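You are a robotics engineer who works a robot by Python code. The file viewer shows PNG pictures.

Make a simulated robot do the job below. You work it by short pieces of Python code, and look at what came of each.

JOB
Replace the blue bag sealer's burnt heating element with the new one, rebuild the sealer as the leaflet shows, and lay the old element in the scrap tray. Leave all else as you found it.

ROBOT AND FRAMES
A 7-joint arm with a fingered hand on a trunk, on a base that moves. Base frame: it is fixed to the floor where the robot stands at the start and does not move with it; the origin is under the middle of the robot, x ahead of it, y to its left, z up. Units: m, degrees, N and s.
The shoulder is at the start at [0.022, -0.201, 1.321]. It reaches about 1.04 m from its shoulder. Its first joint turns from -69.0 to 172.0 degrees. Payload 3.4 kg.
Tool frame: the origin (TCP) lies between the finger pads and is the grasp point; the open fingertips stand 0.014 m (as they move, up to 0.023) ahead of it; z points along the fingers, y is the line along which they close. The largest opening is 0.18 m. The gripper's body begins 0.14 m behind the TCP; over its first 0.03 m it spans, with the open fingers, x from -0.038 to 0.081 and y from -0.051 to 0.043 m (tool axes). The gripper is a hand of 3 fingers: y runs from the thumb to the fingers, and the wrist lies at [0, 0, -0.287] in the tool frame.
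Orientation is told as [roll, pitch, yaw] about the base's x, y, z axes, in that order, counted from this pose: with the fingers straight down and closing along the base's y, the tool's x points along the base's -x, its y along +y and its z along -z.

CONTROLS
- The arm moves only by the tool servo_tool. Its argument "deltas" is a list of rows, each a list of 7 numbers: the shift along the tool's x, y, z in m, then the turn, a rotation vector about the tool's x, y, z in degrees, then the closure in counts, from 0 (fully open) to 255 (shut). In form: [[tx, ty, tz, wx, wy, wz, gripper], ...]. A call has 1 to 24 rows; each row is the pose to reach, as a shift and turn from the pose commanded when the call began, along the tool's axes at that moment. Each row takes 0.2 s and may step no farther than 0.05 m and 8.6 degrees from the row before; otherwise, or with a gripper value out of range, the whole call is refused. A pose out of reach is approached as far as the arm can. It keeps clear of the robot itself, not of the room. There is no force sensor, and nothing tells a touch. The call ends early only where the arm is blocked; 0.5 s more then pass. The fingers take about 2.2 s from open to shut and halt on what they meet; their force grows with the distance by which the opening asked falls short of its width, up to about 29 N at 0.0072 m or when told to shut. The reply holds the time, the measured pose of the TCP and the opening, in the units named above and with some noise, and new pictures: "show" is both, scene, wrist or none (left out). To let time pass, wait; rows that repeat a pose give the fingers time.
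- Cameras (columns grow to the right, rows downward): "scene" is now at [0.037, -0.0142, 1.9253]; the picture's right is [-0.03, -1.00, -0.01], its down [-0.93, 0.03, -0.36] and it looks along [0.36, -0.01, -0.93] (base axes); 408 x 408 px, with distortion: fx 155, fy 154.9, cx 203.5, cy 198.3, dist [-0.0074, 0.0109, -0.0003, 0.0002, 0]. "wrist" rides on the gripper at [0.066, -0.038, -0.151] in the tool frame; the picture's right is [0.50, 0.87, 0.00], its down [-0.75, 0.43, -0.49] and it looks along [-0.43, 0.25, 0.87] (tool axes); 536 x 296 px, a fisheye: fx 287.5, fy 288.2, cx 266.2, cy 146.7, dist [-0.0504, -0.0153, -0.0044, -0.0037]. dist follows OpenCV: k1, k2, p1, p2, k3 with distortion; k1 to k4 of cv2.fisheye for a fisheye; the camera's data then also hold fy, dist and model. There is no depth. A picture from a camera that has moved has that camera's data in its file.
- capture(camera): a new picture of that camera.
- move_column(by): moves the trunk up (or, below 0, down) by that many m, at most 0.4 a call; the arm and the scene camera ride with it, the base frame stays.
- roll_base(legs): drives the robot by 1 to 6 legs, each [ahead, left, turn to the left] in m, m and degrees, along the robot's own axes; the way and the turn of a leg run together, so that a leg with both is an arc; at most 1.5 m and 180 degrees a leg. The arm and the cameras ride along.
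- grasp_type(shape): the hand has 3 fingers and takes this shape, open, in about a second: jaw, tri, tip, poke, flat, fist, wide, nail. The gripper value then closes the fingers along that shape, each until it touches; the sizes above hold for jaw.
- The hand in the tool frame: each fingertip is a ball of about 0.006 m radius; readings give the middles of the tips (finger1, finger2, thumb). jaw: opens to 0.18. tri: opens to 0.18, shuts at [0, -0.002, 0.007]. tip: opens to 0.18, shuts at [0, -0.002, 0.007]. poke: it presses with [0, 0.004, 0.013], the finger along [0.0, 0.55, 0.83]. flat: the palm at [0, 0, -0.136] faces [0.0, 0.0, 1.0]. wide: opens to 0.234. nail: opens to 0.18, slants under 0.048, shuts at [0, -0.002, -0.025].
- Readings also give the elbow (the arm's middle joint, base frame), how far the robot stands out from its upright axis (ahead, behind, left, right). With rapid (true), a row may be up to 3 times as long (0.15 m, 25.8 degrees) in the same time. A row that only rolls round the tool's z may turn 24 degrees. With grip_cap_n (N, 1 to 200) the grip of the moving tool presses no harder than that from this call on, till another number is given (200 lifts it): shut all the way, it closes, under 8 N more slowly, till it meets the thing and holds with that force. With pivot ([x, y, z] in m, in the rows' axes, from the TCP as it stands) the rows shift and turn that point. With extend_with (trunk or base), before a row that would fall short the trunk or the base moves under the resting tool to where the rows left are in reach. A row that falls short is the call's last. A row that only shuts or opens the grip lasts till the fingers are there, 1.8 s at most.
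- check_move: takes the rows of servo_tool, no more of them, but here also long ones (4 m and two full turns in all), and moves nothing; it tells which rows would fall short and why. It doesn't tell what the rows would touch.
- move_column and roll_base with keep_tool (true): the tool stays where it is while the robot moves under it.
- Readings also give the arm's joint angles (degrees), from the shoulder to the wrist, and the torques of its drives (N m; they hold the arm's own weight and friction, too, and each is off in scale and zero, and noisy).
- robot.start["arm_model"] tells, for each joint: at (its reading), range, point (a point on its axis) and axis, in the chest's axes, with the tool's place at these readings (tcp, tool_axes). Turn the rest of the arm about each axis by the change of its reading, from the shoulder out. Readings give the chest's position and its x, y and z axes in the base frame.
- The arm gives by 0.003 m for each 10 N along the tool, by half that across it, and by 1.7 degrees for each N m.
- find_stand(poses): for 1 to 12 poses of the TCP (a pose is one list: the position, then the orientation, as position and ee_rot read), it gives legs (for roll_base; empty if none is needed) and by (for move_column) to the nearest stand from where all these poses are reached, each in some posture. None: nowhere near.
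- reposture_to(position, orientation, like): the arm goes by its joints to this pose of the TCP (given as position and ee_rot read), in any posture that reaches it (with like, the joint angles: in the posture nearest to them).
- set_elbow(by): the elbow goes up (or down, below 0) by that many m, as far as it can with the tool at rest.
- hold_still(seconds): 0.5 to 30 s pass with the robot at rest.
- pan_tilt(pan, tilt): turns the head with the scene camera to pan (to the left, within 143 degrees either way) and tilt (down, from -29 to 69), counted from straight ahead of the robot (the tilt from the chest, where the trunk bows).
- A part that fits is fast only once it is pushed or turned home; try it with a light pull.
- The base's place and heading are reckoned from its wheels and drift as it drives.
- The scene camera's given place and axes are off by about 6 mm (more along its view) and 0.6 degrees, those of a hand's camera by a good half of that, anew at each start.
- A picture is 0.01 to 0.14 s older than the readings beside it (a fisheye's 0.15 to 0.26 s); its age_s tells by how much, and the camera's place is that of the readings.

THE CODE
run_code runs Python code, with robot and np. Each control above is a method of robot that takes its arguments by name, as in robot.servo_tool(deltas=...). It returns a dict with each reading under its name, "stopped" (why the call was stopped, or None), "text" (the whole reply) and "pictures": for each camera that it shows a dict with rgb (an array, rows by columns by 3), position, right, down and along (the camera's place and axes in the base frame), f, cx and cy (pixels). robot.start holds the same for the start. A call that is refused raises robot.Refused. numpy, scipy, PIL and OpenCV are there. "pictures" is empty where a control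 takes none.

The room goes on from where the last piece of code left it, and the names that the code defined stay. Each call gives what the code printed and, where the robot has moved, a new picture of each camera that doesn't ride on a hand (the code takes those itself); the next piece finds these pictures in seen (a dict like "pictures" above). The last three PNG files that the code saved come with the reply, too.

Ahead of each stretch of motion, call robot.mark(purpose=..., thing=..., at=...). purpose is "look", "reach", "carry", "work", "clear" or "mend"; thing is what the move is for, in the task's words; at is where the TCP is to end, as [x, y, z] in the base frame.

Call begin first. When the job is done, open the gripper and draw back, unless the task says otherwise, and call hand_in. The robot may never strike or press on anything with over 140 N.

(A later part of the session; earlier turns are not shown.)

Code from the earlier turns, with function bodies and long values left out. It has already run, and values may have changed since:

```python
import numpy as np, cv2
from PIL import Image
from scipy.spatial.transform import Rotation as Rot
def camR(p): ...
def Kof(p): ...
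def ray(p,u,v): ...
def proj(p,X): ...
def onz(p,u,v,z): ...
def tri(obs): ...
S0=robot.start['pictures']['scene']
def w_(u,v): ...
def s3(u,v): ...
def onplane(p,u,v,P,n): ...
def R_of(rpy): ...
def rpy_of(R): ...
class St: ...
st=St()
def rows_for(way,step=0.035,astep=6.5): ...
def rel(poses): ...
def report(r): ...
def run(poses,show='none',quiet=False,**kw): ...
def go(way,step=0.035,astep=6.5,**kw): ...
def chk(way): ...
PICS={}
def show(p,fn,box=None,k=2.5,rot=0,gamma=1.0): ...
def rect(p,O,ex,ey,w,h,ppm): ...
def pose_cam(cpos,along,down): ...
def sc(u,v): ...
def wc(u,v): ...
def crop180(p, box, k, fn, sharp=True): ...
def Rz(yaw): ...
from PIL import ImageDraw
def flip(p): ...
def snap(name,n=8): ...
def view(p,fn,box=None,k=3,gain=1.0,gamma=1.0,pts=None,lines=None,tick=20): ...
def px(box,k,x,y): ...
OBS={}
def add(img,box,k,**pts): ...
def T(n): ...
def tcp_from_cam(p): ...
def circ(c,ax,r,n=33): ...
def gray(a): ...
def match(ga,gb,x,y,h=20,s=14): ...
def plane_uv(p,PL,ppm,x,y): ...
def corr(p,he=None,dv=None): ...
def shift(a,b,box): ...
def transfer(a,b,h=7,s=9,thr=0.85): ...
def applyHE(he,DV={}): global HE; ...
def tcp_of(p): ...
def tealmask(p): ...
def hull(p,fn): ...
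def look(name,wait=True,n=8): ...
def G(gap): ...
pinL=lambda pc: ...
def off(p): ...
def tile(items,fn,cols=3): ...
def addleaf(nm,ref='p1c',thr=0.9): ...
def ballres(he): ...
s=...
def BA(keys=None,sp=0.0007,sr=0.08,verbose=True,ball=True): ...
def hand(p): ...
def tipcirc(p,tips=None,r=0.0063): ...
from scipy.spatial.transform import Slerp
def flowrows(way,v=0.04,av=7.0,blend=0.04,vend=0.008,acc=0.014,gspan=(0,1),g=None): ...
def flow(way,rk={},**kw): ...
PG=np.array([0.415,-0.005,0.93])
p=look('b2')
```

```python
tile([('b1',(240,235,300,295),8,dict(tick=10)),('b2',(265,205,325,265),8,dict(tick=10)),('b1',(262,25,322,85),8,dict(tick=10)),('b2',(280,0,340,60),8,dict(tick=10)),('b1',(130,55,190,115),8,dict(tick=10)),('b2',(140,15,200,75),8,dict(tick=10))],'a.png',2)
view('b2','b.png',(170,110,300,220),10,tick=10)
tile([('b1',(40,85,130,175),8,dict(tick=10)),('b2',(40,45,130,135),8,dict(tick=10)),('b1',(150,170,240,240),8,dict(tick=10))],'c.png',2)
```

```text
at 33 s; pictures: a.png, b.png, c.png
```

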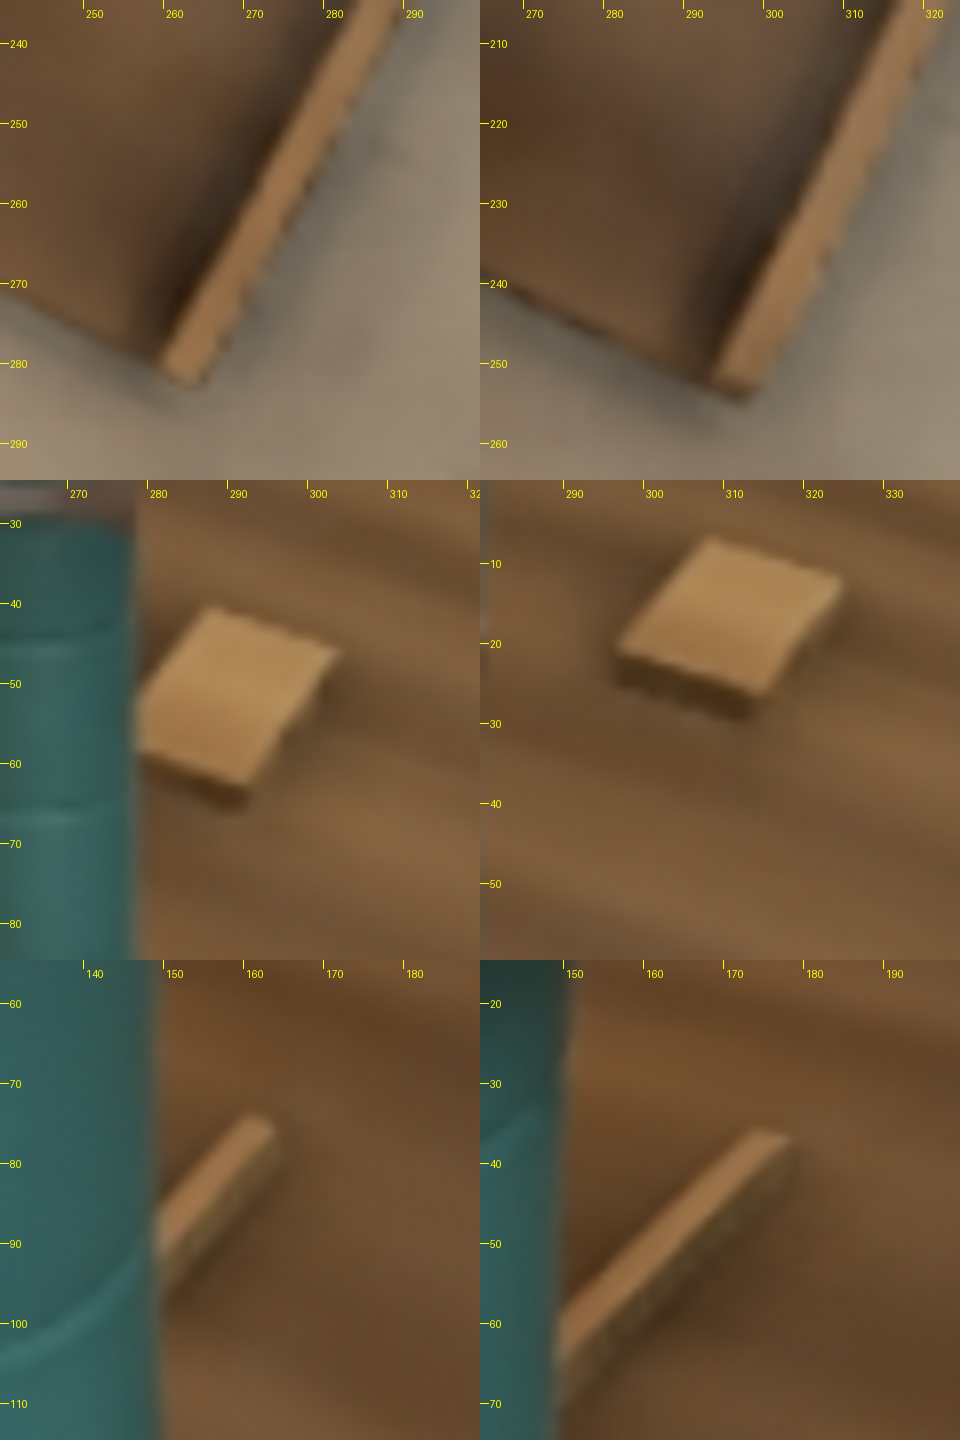

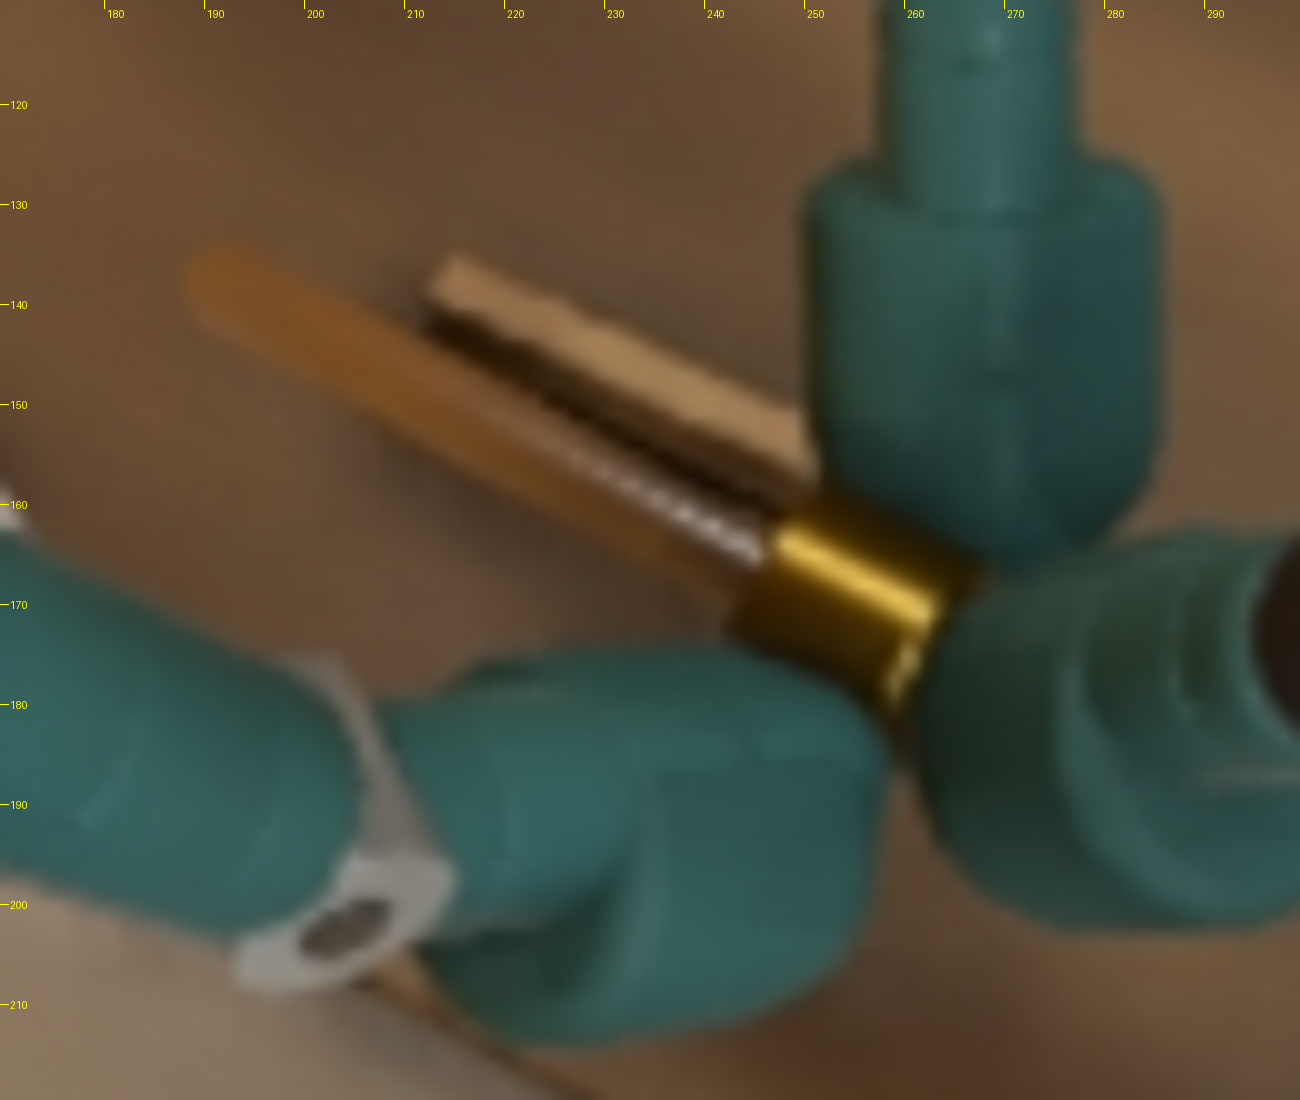

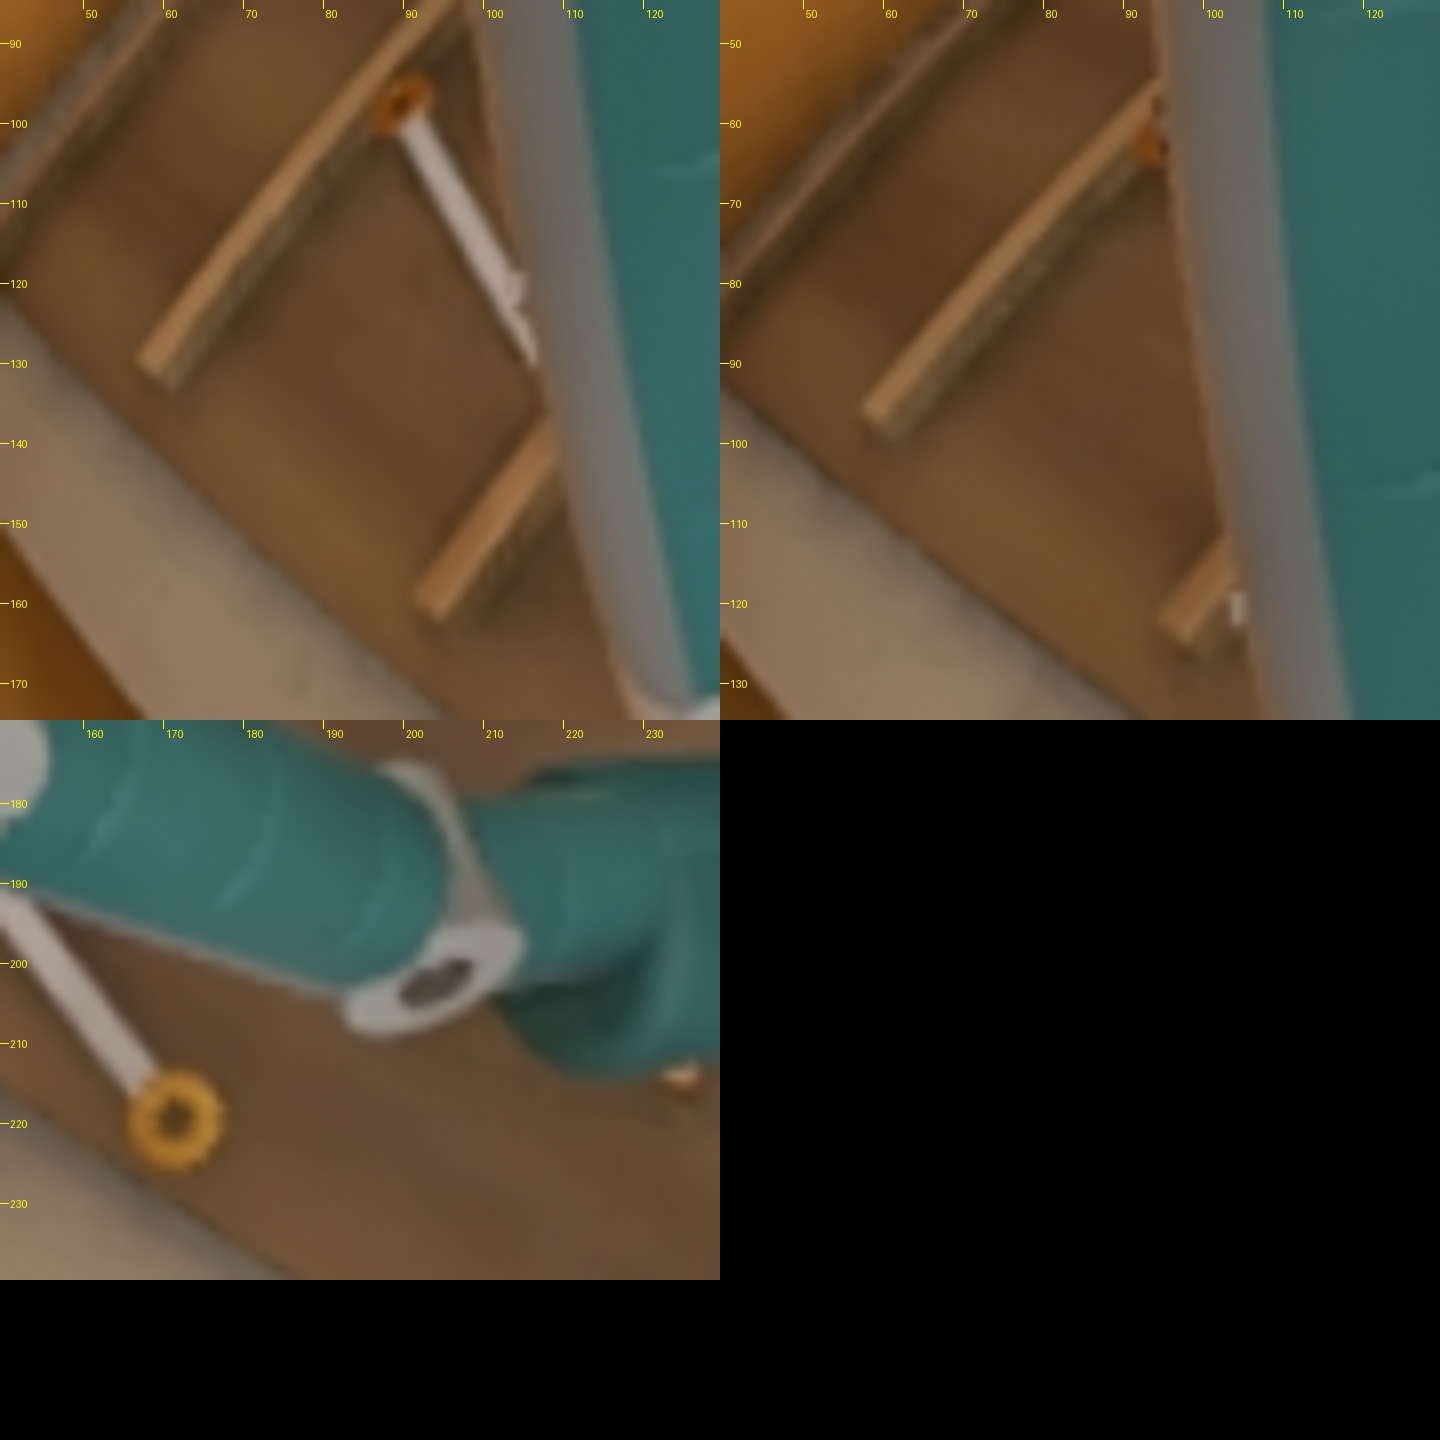

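```python
add('b1',(240,235),8,rimC=(183,378));add('b2',(265,205),8,rimC=(738-480,384))
add('b1',(262,25),8,blkBR=(341,652-480),blkBL=(211,606-480),blkFR=(247,786-480),blkFRb=(243,814-480))
add('b2',(280,0),8,blkBR=(846-480,579-480),blkBL=(708-480,538-480),blkFR=(762-480,696-480),blkFRb=(754-480,722-480))
add('b1',(130,55),8,rib2far=(260,1121-960));add('b2',(140,15),8,rib2far=(773-480,1134-960))
add('b1',(40,85),8,rib1near=(146,364),rib2near=(426,609),rib1b=(170,390));add('b2',(40,45),8,rib1near=(872-720,415),rib2near=(1175-720,631),rib1b=(893-720,440))
OBS['spotA']={'b1':(388.5,251),'b2':(429,217)};OBS['spotB']={'b1':(443,252.7),'b2':(480,220.5)}
for n in('rimC','blkBR','blkBL','blkFR','blkFRb','rib2far','rib1near','rib2near','rib1b','spotA','spotB'):print(n,*T(n))
p=PICS['b2']
for z in(0.843,0.846,0.849):
    print(z,[onz(p,*px((170,110),10,*uv),z) for uv in((457,255),(425,297),(808,410),(815,475))],onz(PICS['b1'],236.5,215,z))
for z in(0.838,0.841):print(z,onz(p,*px((170,110),10,420,330),z),onz(p,*px((170,110),10,760,515),z))
```

```text
rimC [ 0.3554 -0.0245  0.8411] [array([-0.2, -0.2]), array([0.2, 0.2])]
blkBR [0.6486 0.0432 0.8413] [array([0.1, 0.1]), array([-0.1, -0.1])]
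blkBL [0.655  0.0695 0.8381] [array([0.2, 0.1]), array([-0.2, -0.1])]
blkFR [0.613  0.0471 0.8373] [array([0.2, 0.1]), array([-0.2, -0.2])]
blkFRb [0.6101 0.0469 0.8337] [array([0., 0.]), array([-0., -0.])]
rib2far [0.5281 0.1993 0.8408] [array([0.6, 0.2]), array([-0.7, -0.3])]
rib1near [0.3906 0.3134 0.8384] [array([0.7, 0. ]), array([-0.7, -0. ])]
rib2near [0.3825 0.2079 0.8418] [array([0.8, 0.1]), array([-0.9, -0.2])]
rib1b [0.3894 0.3051 0.8363] [array([0.5, 0. ]), array([-0.5, -0. ])]
spotA [ 0.4269 -0.13    0.8265] [array([-0.1, -0.2]), array([0.1, 0.2])]
spotB [ 0.4435 -0.199   0.8254] [array([-0.1, -0.1]), array([0.1, 0.1])]
0.843 [array([0.42  , 0.0766, 0.843 ]), array([0.4152, 0.0771, 0.843 ]), array([0.4183, 0.0419, 0.843 ]), array([0.4131, 0.0388, 0.843 ])] [0.4026 0.0224 0.843 ]
0.846 [array([0.4186, 0.0752, 0.846 ]), array([0.4138, 0.0757, 0.846 ]), array([0.4169, 0.0411, 0.846 ]), array([0.4117, 0.038 , 0.846 ])] [0.4019 0.0217 0.846 ]
0.849 [array([0.4171, 0.0738, 0.849 ]), array([0.4124, 0.0744, 0.849 ]), array([0.4155, 0.0402, 0.849 ]), array([0.4103, 0.0372, 0.849 ])] [0.4013 0.021  0.849 ]
0.838 [0.4144 0.0782 0.838 ] [0.4101 0.0428 0.838 ]
0.841 [0.413  0.0768 0.841 ] [0.4088 0.042  0.841 ]
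at 33 s; pictures: none, as the robot has not moved
```

```python
def top(p,z,x0,x1,y0,y1,ppm): return rect(PICS[p] if isinstance(p,str) else p,[x1,y1,z],[0,-1,0],[-1,0,0],y1-y0,x1-x0,ppm)
ims=[top(k,0.830,0.24,0.72,-0.60,0.02,1100) for k in('w0','s1','b1','b2','p1c','p8')]
Image.fromarray(np.vstack([np.hstack(ims[:2]),np.hstack(ims[2:4]),np.hstack(ims[4:])])).save('a.png')
```

```text
at 33 s; pictures: a.png
```

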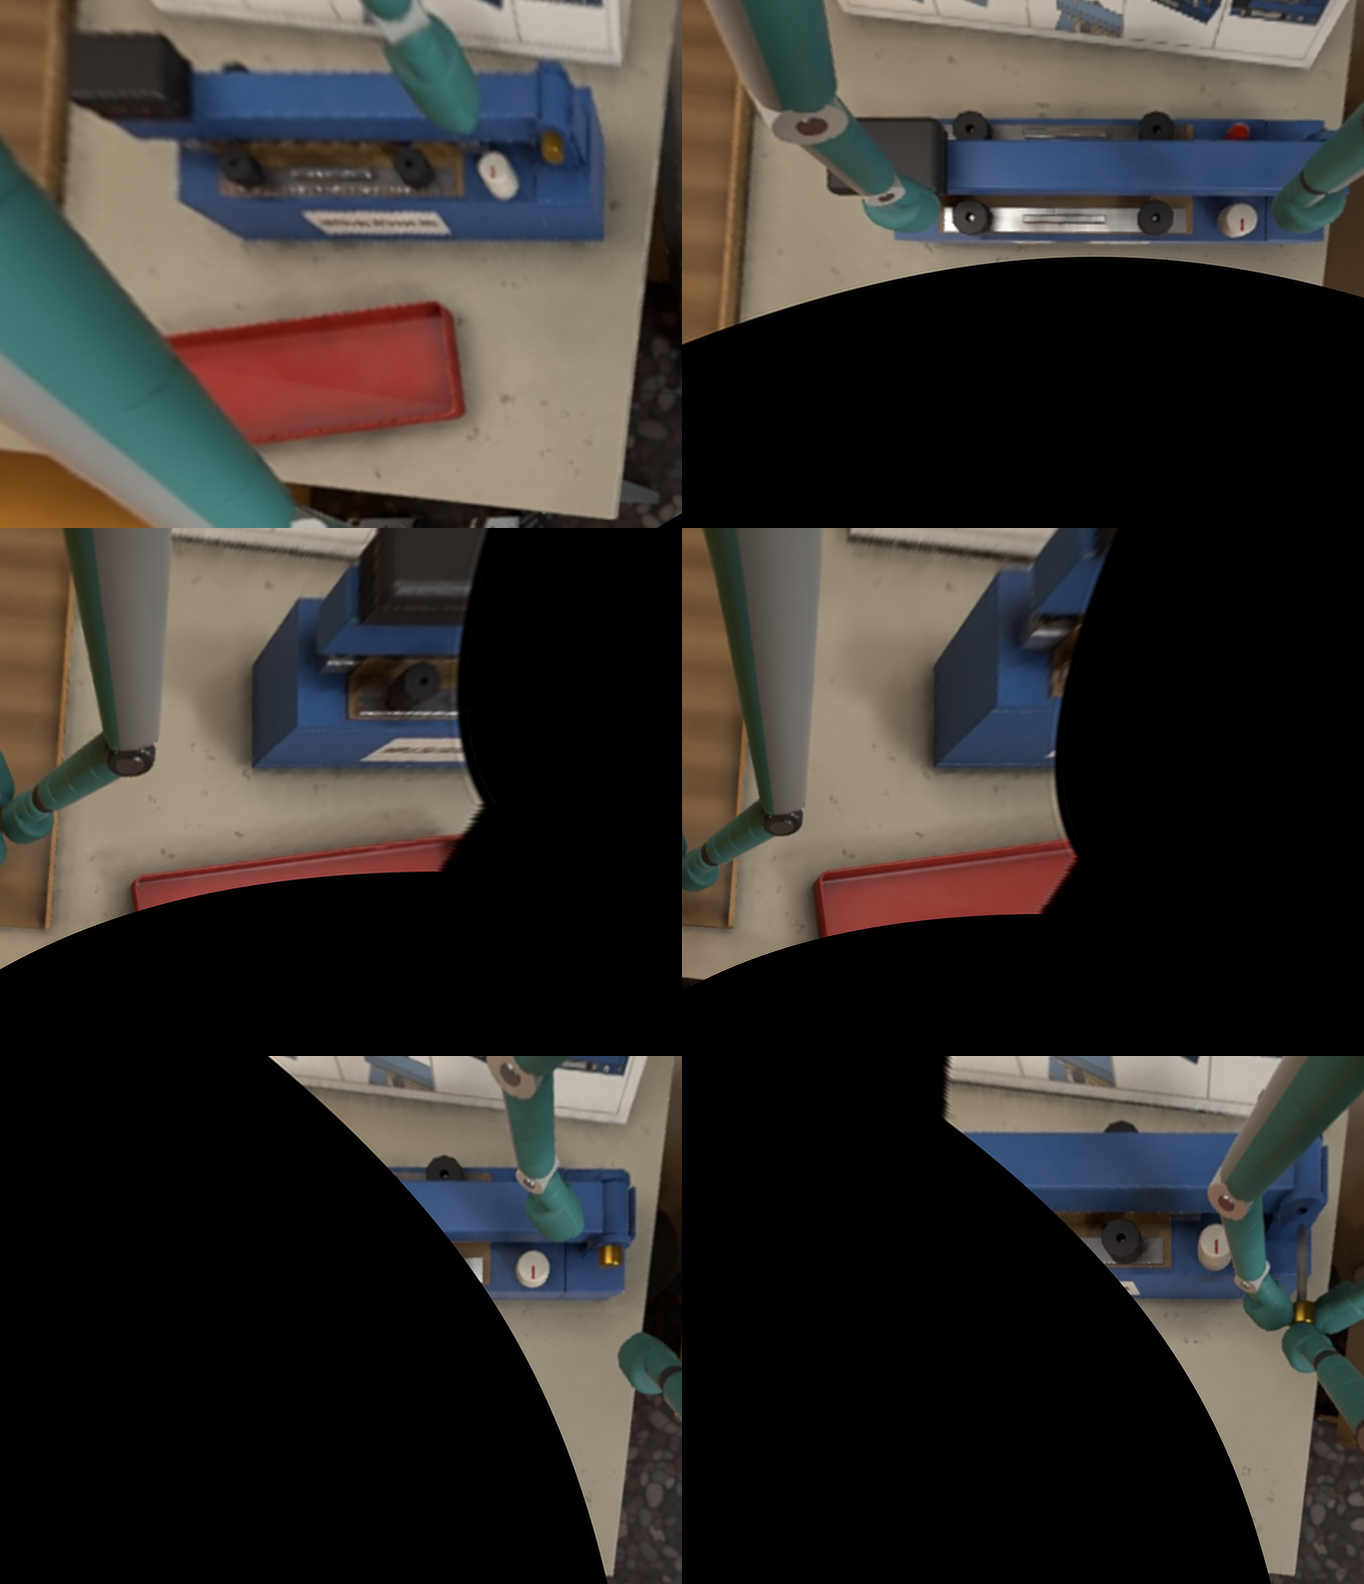

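```python
def tuv(nm,x,y,z=0.830,x1=0.72,y1=0.02,ppm=1100): return tuple(proj(PICS[nm],[x1-(y+.5)/ppm,y1-(x+.5)/ppm,z])[0])
OBS['bFLb']={'w0':px((140,10),7,140,458),'b1':tuv('b1',253,767-528),'b2':tuv('b2',935-682,767-528)}
OBS['bFL'].update(b1=tuv('b1',297,728-528),b2=tuv('b2',998-682,708-528))
OBS['nFL'].update(b1=tuv('b1',424,681-528))
OBS['spotB'].update(w0=tuv('w0',228,302))
print(addleaf('b1','s1',0.85),addleaf('b2','s1',0.85))
keys=[k for k in OBS if k[:2] not in('L0','L1') or hash(k)%2==0 or 'b1' in OBS[k]]
he,XX,DV=BA(keys)
for k in XX:
    if k[:2] not in('L0','L1'):print(k,XX[k])
```

```text
40 19
he mm [-4.1348  0.2947 -6.9276] deg [-0.2819  0.0417  0.4669] sd [0.3965 0.4097 0.7396] [0.0911 0.0819 0.0909] rms 0.3222783766248697
  b1 [ 0.24  0.09 -1.1 ] [-0.02  0.02 -0.05]
  b2 [-0.06 -0.24  0.94] [ 0.04  0.02 -0.  ]
  leaf1 [-0.2   0.83 -0.65] [ 0.05 -0.    0.04]
  p1c [ 0.21 -0.03  0.26] [ 0.02 -0.04 -0.05]
  p2b [-0.03  0.48  0.25] [ 0.01 -0.01  0.01]
  p3 [-0.45  0.14 -0.68] [-0.02  0.04  0.04]
  s1 [ 0.43  0.37 -0.53] [ 0.05 -0.88  0.06]
  w0 [ 0.08 -0.45  0.35] [-0.02 -0.04  0.05]
nFL [ 0.5126 -0.2709  0.9067]
bFL [ 0.4978 -0.206   0.8854]
cFL [ 0.5031 -0.241   0.8879]
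finFL [ 0.5128 -0.3053  0.8962]
finFR [ 0.5127 -0.3648  0.8971]
nFR [ 0.5125 -0.4002  0.9065]
wk [ 0.5127 -0.4611  0.9033]
wmark [ 0.5084 -0.4611  0.9043]
cFR [ 0.503  -0.4303  0.8865]
bFR [ 0.4985 -0.5295  0.8857]
bBR [ 0.5888 -0.5297  0.8858]
pin [ 0.5154 -0.5098  0.9179]
LBL [ 0.7047 -0.129   0.8349]
LBR [ 0.6558 -0.5471  0.8348]
k4 [ 0.7509 -0.4565  0.9865]
rimC [ 0.3552 -0.0246  0.8421]
blkBR [0.6411 0.0415 0.8469]
blkBL [0.6473 0.0672 0.8437]
blkFR [0.6066 0.0454 0.8427]
blkFRb [0.6038 0.0452 0.8391]
rib2far [0.5243 0.195  0.8455]
rib1near [0.3893 0.3066 0.8436]
rib2near [0.3818 0.2052 0.8447]
rib1b [0.3881 0.2985 0.8415]
spotA [ 0.4251 -0.1283  0.8311]
spotB [ 0.44   -0.1936  0.8335]
bFLb [ 0.499  -0.2072  0.8345]
at 33 s; pictures: none, as the robot has not moved
```

```python
applyHE(he,DV)
o=st.p-hand(PICS['b2'])[0];print(o)
r=flow([(np.array([0.405,0.004,0.875])+o,Rz(-3.8)),(np.array([0.4082,0.0025,0.860])+o,Rz(-3.3))],v=0.015,vend=0.004,acc=0.008)
p=look('b3');view('b3','a.png',(160,100,320,230),8,gamma=0.75,tick=10)
```

```text
[0.0013 0.0005 0.0008]
t 34.8 pos [0.4089, 0.0037, 0.8628] rot [-0.1, 0.0, -3.4] gap 0.0077 stopped None | err mm [-0.6  0.7  2. ] elbow [0.3334, -0.3549, 1.149] q [61.8, 28.0, -89.7, 122.3, 61.4, -92.5, 7.1]
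b3 tcp(cam) [0.4085 0.002  0.8604] [-0.11  0.   -3.36] cmd [0.4095 0.003  0.8608] read [0.4088, 0.0037, 0.8626] gap 0.0077 tips [[0.0113, 0.0063, 0.0063], [-0.0112, 0.0046, 0.0063], [-0.0001, -0.0033, 0.0058]]
at 35 s; pictures: scene, a.png
```

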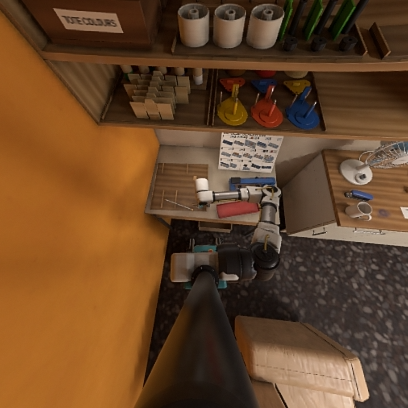

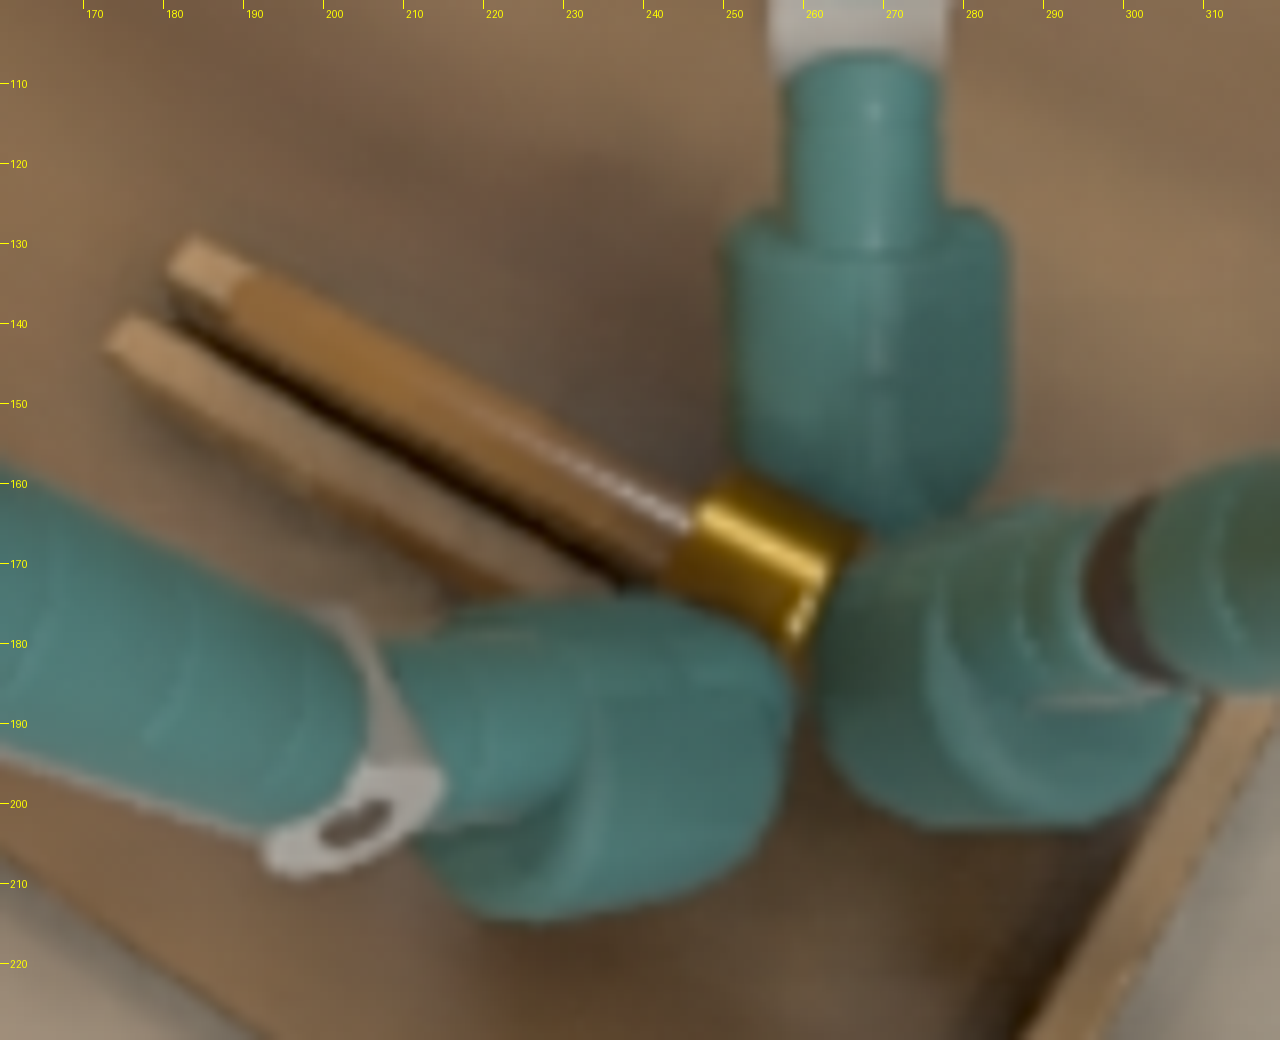

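```python
add('b3',(160,100),8,g1=(197,232),g2=(165,268));add('b2',(170,110),10,g1=(457,255),g2=(425,297))
print(T('g1'),T('g2'))
p=PICS['b3'];P,R=hand(p)
for z in(0.843,0.845):
    print(z,[onz(p,*px((160,100),8,*uv),z) for uv in((197,232),(165,268),(133,315),(103,348),(600,590))])
zp=P[2]-0.0066
print('pin tip',onz(p,*px((160,100),8,243,296),zp),'root',onz(p,*px((160,100),8,675,535),zp))
p8=PICS['p8'];print('p8 tip',onz(p8,*px((110,70),6,490,404),0.918),onz(p8,*px((110,70),6,810,580),0.918),'hole',onplane(p8,*px((110,70),6,430,370),np.array([0.522,0,0]),np.array([1.,0,0])))
```

```text
(array([0.4187, 0.0753, 0.8471]), [array([-0.1,  0.5]), array([ 0. , -0.4])]) (array([0.4142, 0.076 , 0.8467]), [array([-0.1,  0.6]), array([ 0. , -0.5])])
0.843 [array([0.4209, 0.078 , 0.843 ]), array([0.4161, 0.0786, 0.843 ]), array([0.4105, 0.0784, 0.843 ]), array([0.4062, 0.079 , 0.843 ]), array([0.4062, 0.0249, 0.843 ])]
0.845 [array([0.42  , 0.0768, 0.845 ]), array([0.4153, 0.0773, 0.845 ]), array([0.4097, 0.0772, 0.845 ]), array([0.4055, 0.0778, 0.845 ]), array([0.4054, 0.0243, 0.845 ])]
pin tip [0.4125 0.0634 0.8538] root [0.4093 0.0184 0.8538]
p8 tip [ 0.5134 -0.5107  0.918 ] [ 0.469  -0.5103  0.918 ] hole [ 0.522  -0.5103  0.9194]
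at 35 s; pictures: none, as the robot has not moved
```

```python
r=go([(st.p+[-0.0009,0,-0.0078],None,None)],step=0.003)
p=look('b4')
robot.mark(purpose='clear',thing='hinge pin',at=[0.408,0.002,0.90])
r=go([(None,None,G(0.026))])
p=look('b5')
tile([(n,(160,100,320,230),6,dict(gamma=0.75,tick=10)) for n in('b4','b5')],'a.png',1)
```

```text
t 36.3 pos [0.4083, 0.0034, 0.8548] rot [-0.1, 0.0, -3.4] gap 0.0077 stopped None | err mm [-0.3  0.4  1.8] elbow [0.3315, -0.3544, 1.147] q [61.2, 27.9, -90.2, 121.8, 60.6, -91.9, 6.8]
b4 tcp(cam) [0.4088 0.0025 0.8535] [-0.08 -0.01 -3.38] cmd [0.4086 0.003  0.853 ] read [0.4083, 0.0034, 0.8548] gap 0.0077 tips [[0.0113, 0.0063, 0.0063], [-0.0112, 0.0046, 0.0063], [-0.0001, -0.0033, 0.0058]]
t 38.2 pos [0.4084, 0.0034, 0.8549] rot [-0.1, 0.0, -3.4] gap 0.025 stopped None | err mm [-0.2  0.4  1.9] elbow [0.3315, -0.3544, 1.147] q [61.2, 27.9, -90.2, 121.7, 60.5, -91.9, 6.8]
b5 tcp(cam) [0.4089 0.0026 0.8536] [-0.09 -0.02 -3.4 ] cmd [0.4086 0.003  0.853 ] read [0.4084, 0.0035, 0.8549] gap 0.0251 tips [[0.0161, 0.009, 0.0067], [-0.0159, 0.0104, 0.0083], [0.0003, -0.0182, 0.0061]]
at 39 s; pictures: scene, a.png
```

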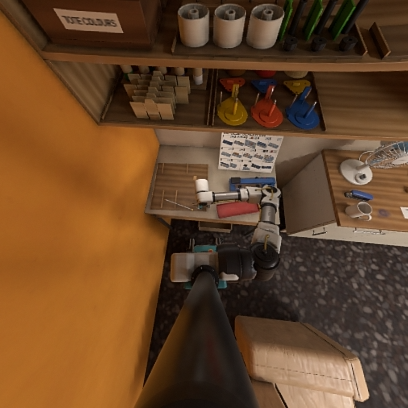

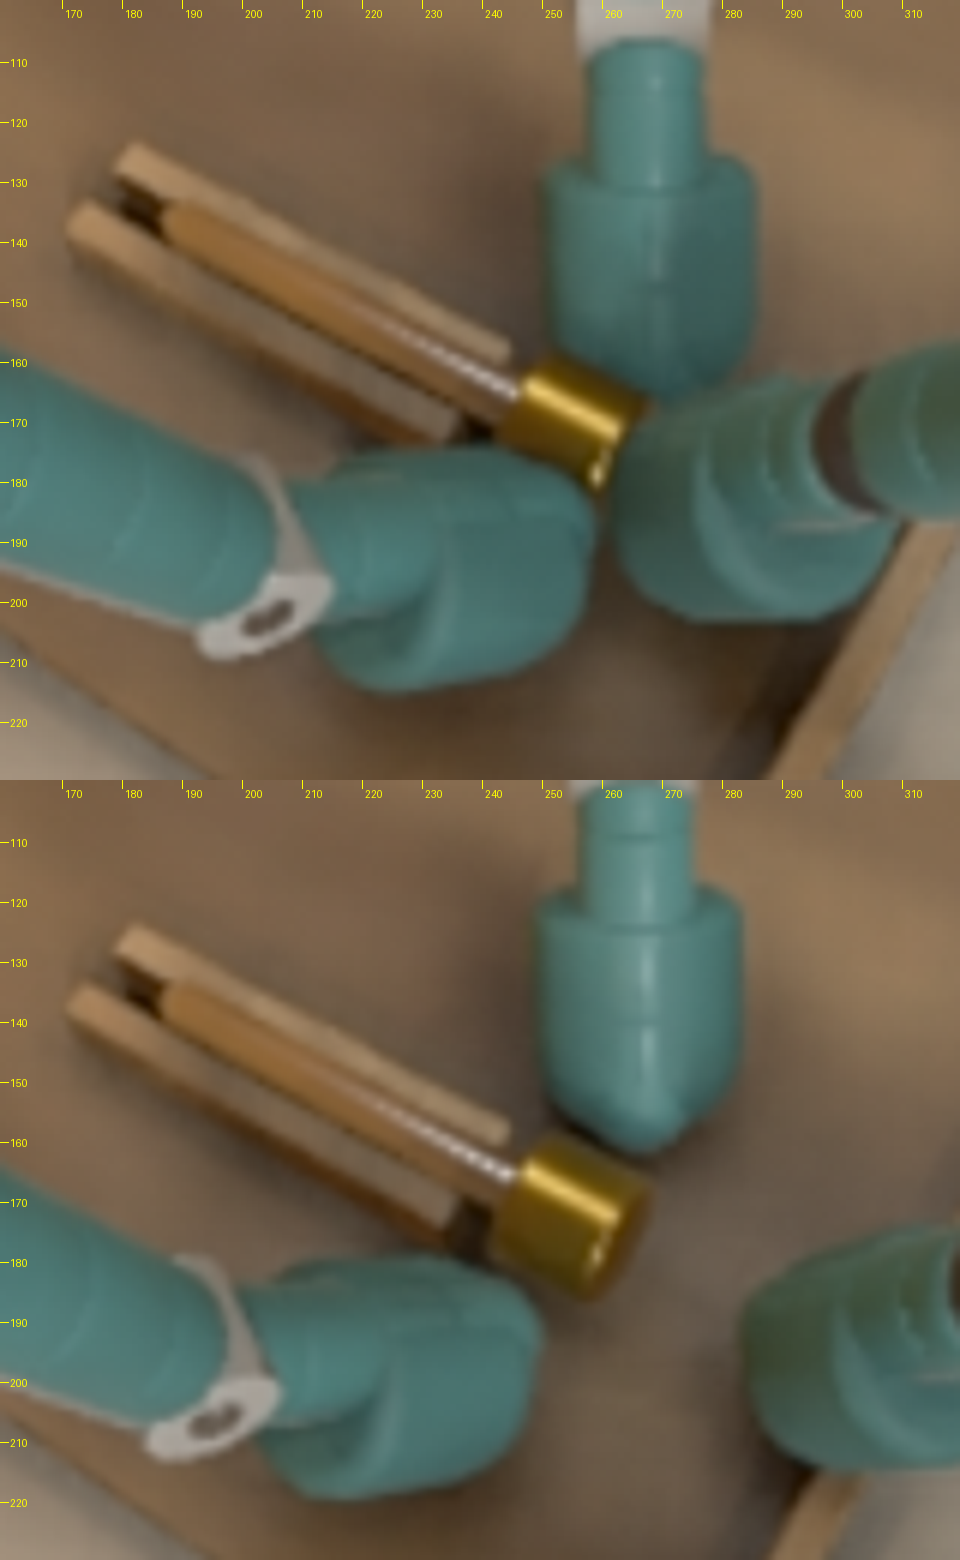

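```python
SAVE={'pin':(st.p.copy(),st.R.copy())}
robot.mark(purpose='reach',thing='sealer arm',at=[0.550,-0.345,0.924])
r=flow([(st.p+[0,0,0.06],None),([0.46,-0.14,1.0],Rz(-45)),([0.550,-0.345,1.0],Rz(-90)),([0.550,-0.345,0.975],Rz(-90))],g=G(0.075),gspan=(0.1,0.6))
p=look('a1');view('a1','a.png',gamma=0.8)
```

```text
t 42.6 pos [0.5505, -0.3452, 0.9746] rot [0.0, -0.1, -90.0] gap 0.0745 stopped None | err mm [ 0.5 -0.2 -0.4] elbow [0.2264, -0.5215, 1.2476] q [67.9, 60.3, -69.6, 107.8, 79.4, -94.2, 45.2]
a1 tcp(cam) [ 0.5482 -0.347   0.9746] [ -0.18  -0.18 -90.01] cmd [ 0.55  -0.345  0.975] read [0.5505, -0.3451, 0.9746] gap 0.0745 tips [[0.0386, 0.0222, 0.0075], [-0.0381, 0.0226, 0.0072], [0.0002, -0.043, 0.0069]]
at 43 s; pictures: scene, a.png
```

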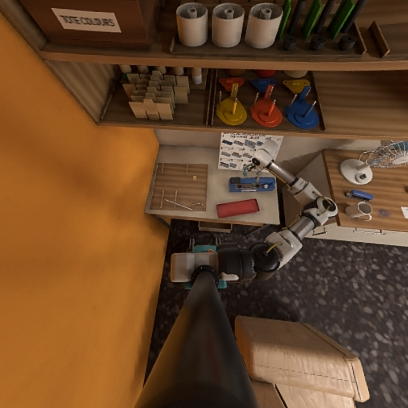

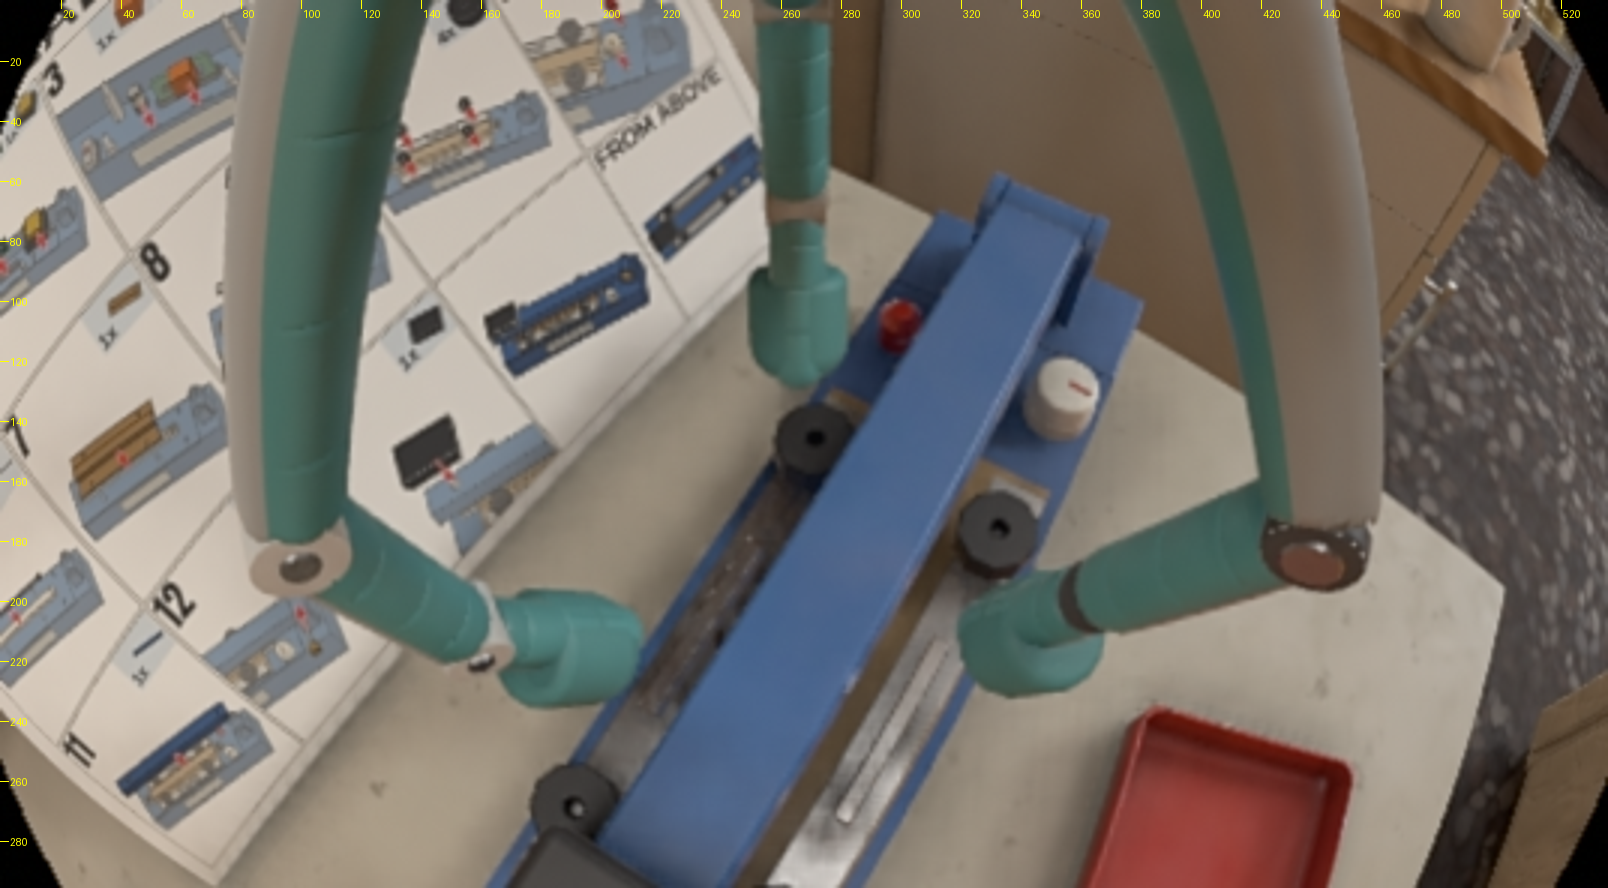

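```python
ims=[top(k,0.926,0.48,0.61,-0.55,-0.17,3200) for k in('a1','s1','w0')]
def grid(im,x1,y1,ppm,dx=0.01,dy=0.02):
    im=Image.fromarray(im);d=ImageDraw.Draw(im)
    for x in np.arange(np.floor(x1/dx)*dx,x1-im.height/ppm,-dx):
        v=(x1-x)*ppm-.5;d.line([0,v,10,v],fill=(255,255,0));d.text((12,v-5),f'{x:.3f}',fill=(255,255,0))
    for y in np.arange(np.floor(y1/dy)*dy,y1-im.width/ppm,-dy):
        u=(y1-y)*ppm-.5;d.line([u,0,u,10],fill=(255,255,0));d.text((u+2,10),f'{y:.2f}',fill=(255,255,0))
    return np.array(im)
def tops(names,z,x0,x1,y0,y1,ppm,fn,gamma=0.8,cols=1,marks=()):
    zs=z if isinstance(z,(list,tuple)) else [z]*len(names);ims=[]
    for k,zz in zip(names,zs):
        a=(255*(top(k,zz,x0,x1,y0,y1,ppm)/255.)**gamma).astype(np.uint8)
        for m in marks:
            c=(int(((y1-m[1])*ppm-.5)*8),int(((x1-m[0])*ppm-.5)*8));cv2.circle(a,c,int((m[2] if len(m)>2 else 0.001)*ppm*8),(255,0,255),1,cv2.LINE_AA,3)
        ims.append(grid(a,x1,y1,ppm))
    while len(ims)%cols: ims.append(ims[0]*0)
    Image.fromarray(np.vstack([np.hstack(ims[i:i+cols]) for i in range(0,len(ims),cols)])).save(fn)
tops(['a1','s1','w0'],0.926,0.48,0.61,-0.55,-0.17,3200,'a.png')
tile([('b1',(450,90,536,250),7,dict(gamma=0.6,tick=10)),('b2',(450,55,536,215),7,dict(gamma=0.6,tick=10))],'b.png',2)
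```

```text
at 43 s; pictures: a.png, b.png
```

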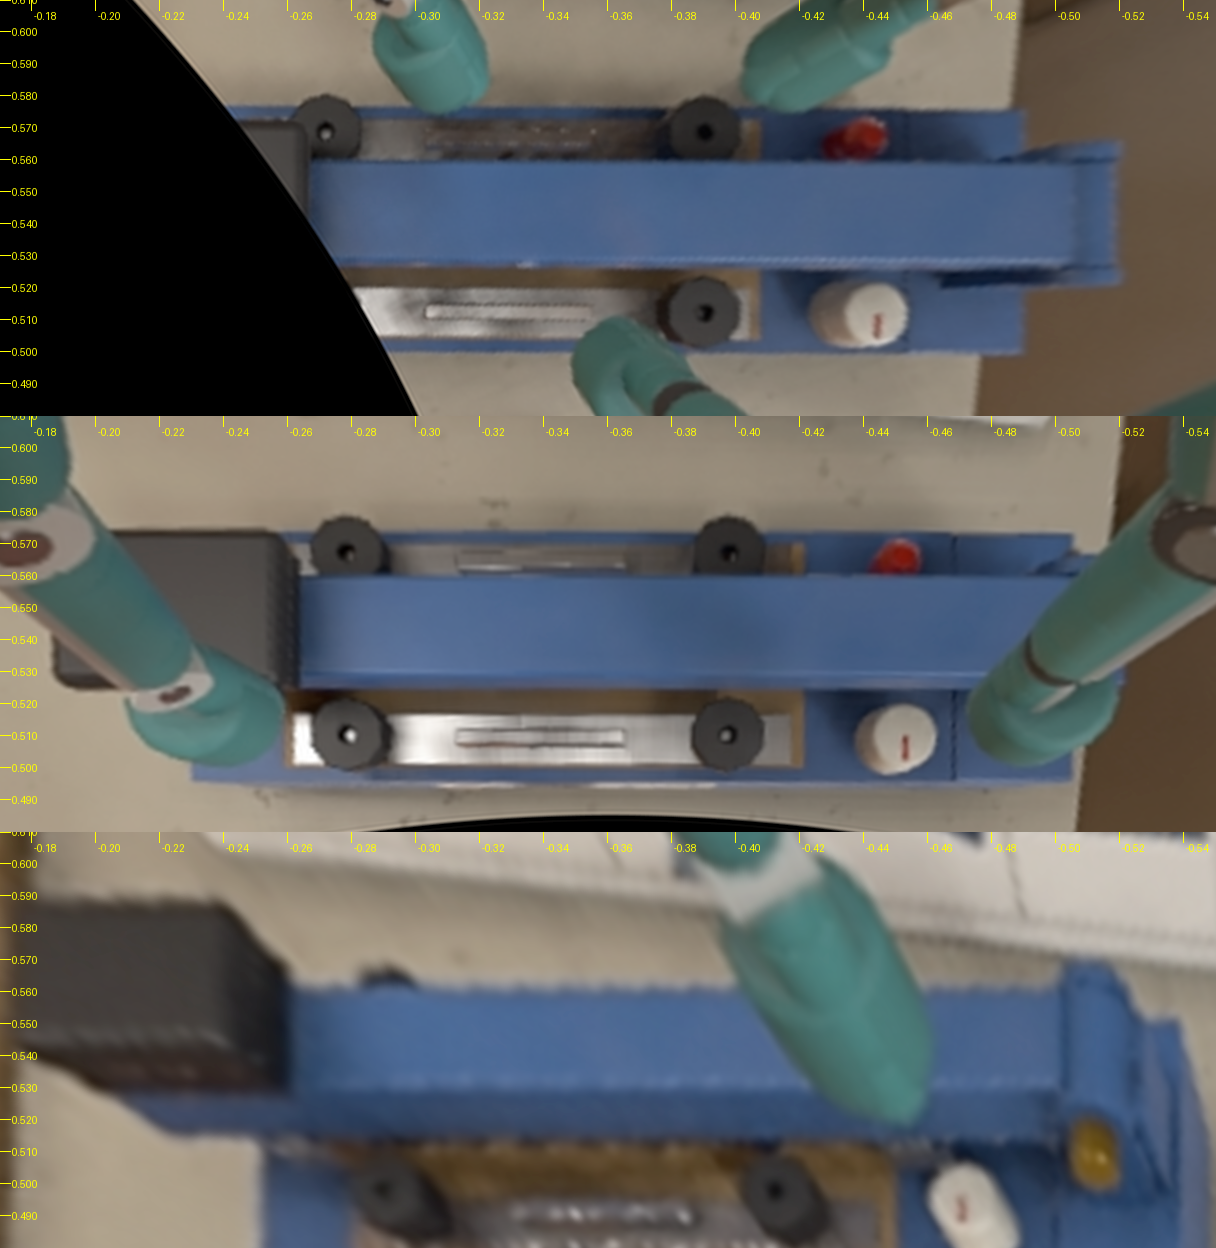

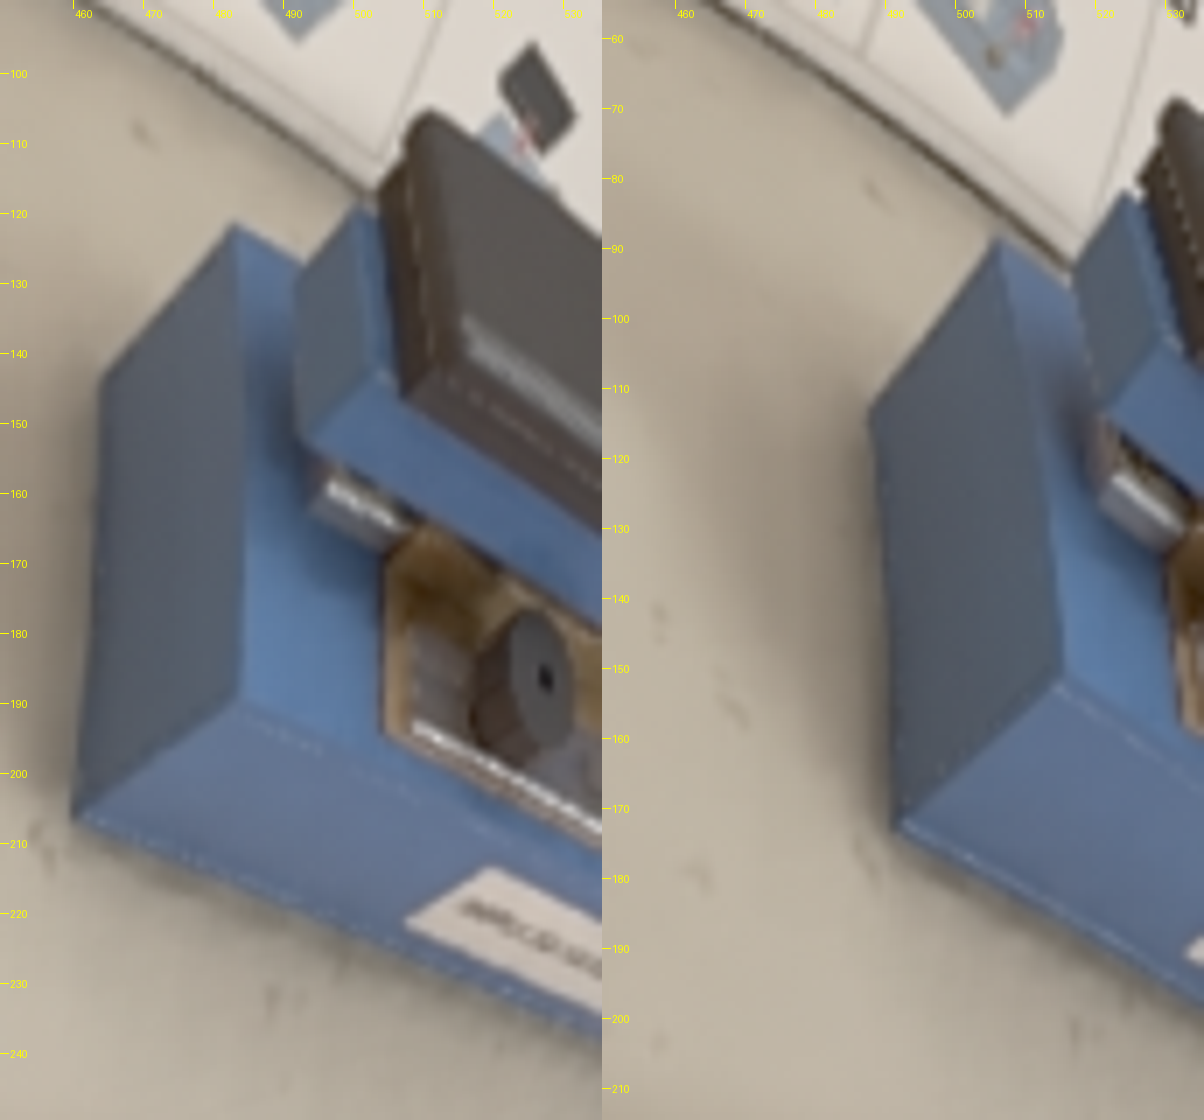

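```python
o=st.p-hand(PICS['a1'])[0];print(o)
chk([([0.55,-0.3,1.0],Rz(-90),100),([0.578,0.165,0.95],Rz(-93.3),100),([0.578,0.165,0.855],Rz(-93.3),100)])
r=flow([(np.array([0.5512,-0.345,0.9262])+o,Rz(-89.8))],v=0.02,vend=0.005,g=G(0.062))
r=go([(None,None,255)],grip_cap_n=18)
p=look('a2');view('a2','a.png',gamma=0.8)
```

```text
[0.0018 0.002  0.0004]
every row is in reach
fingertips at the last pose, as now bent (base frame): [[0.602, 0.202, 0.848], [0.598, 0.126, 0.848], [0.535, 0.168, 0.848]]
t 44.4 pos [0.5519, -0.3416, 0.9262] rot [0.0, -0.1, -90.0] gap 0.0606 stopped None | err mm [-1.1  1.4 -0.4] elbow [0.2272, -0.5162, 1.229] q [63.7, 59.0, -71.2, 105.8, 75.5, -89.6, 44.6]
t 45.8 pos [0.5524, -0.3411, 0.9262] rot [0.1, 0.0, -90.0] gap 0.0418 stopped None | err mm [-0.6  1.9 -0.4] elbow [0.2272, -0.5162, 1.229] q [63.7, 59.1, -71.2, 105.9, 75.5, -89.5, 44.7]
a2 tcp(cam) [ 0.5509 -0.3443  0.9254] [ -0.1   -0.07 -90.04] cmd [ 0.553  -0.343   0.9266] read [0.5523, -0.3412, 0.9263] gap 0.0402 tips [[0.0172, 0.0132, 0.0092], [-0.0258, 0.0154, 0.0067], [0.0002, -0.0284, 0.0064]]
at 46 s; pictures: scene, a.png
```

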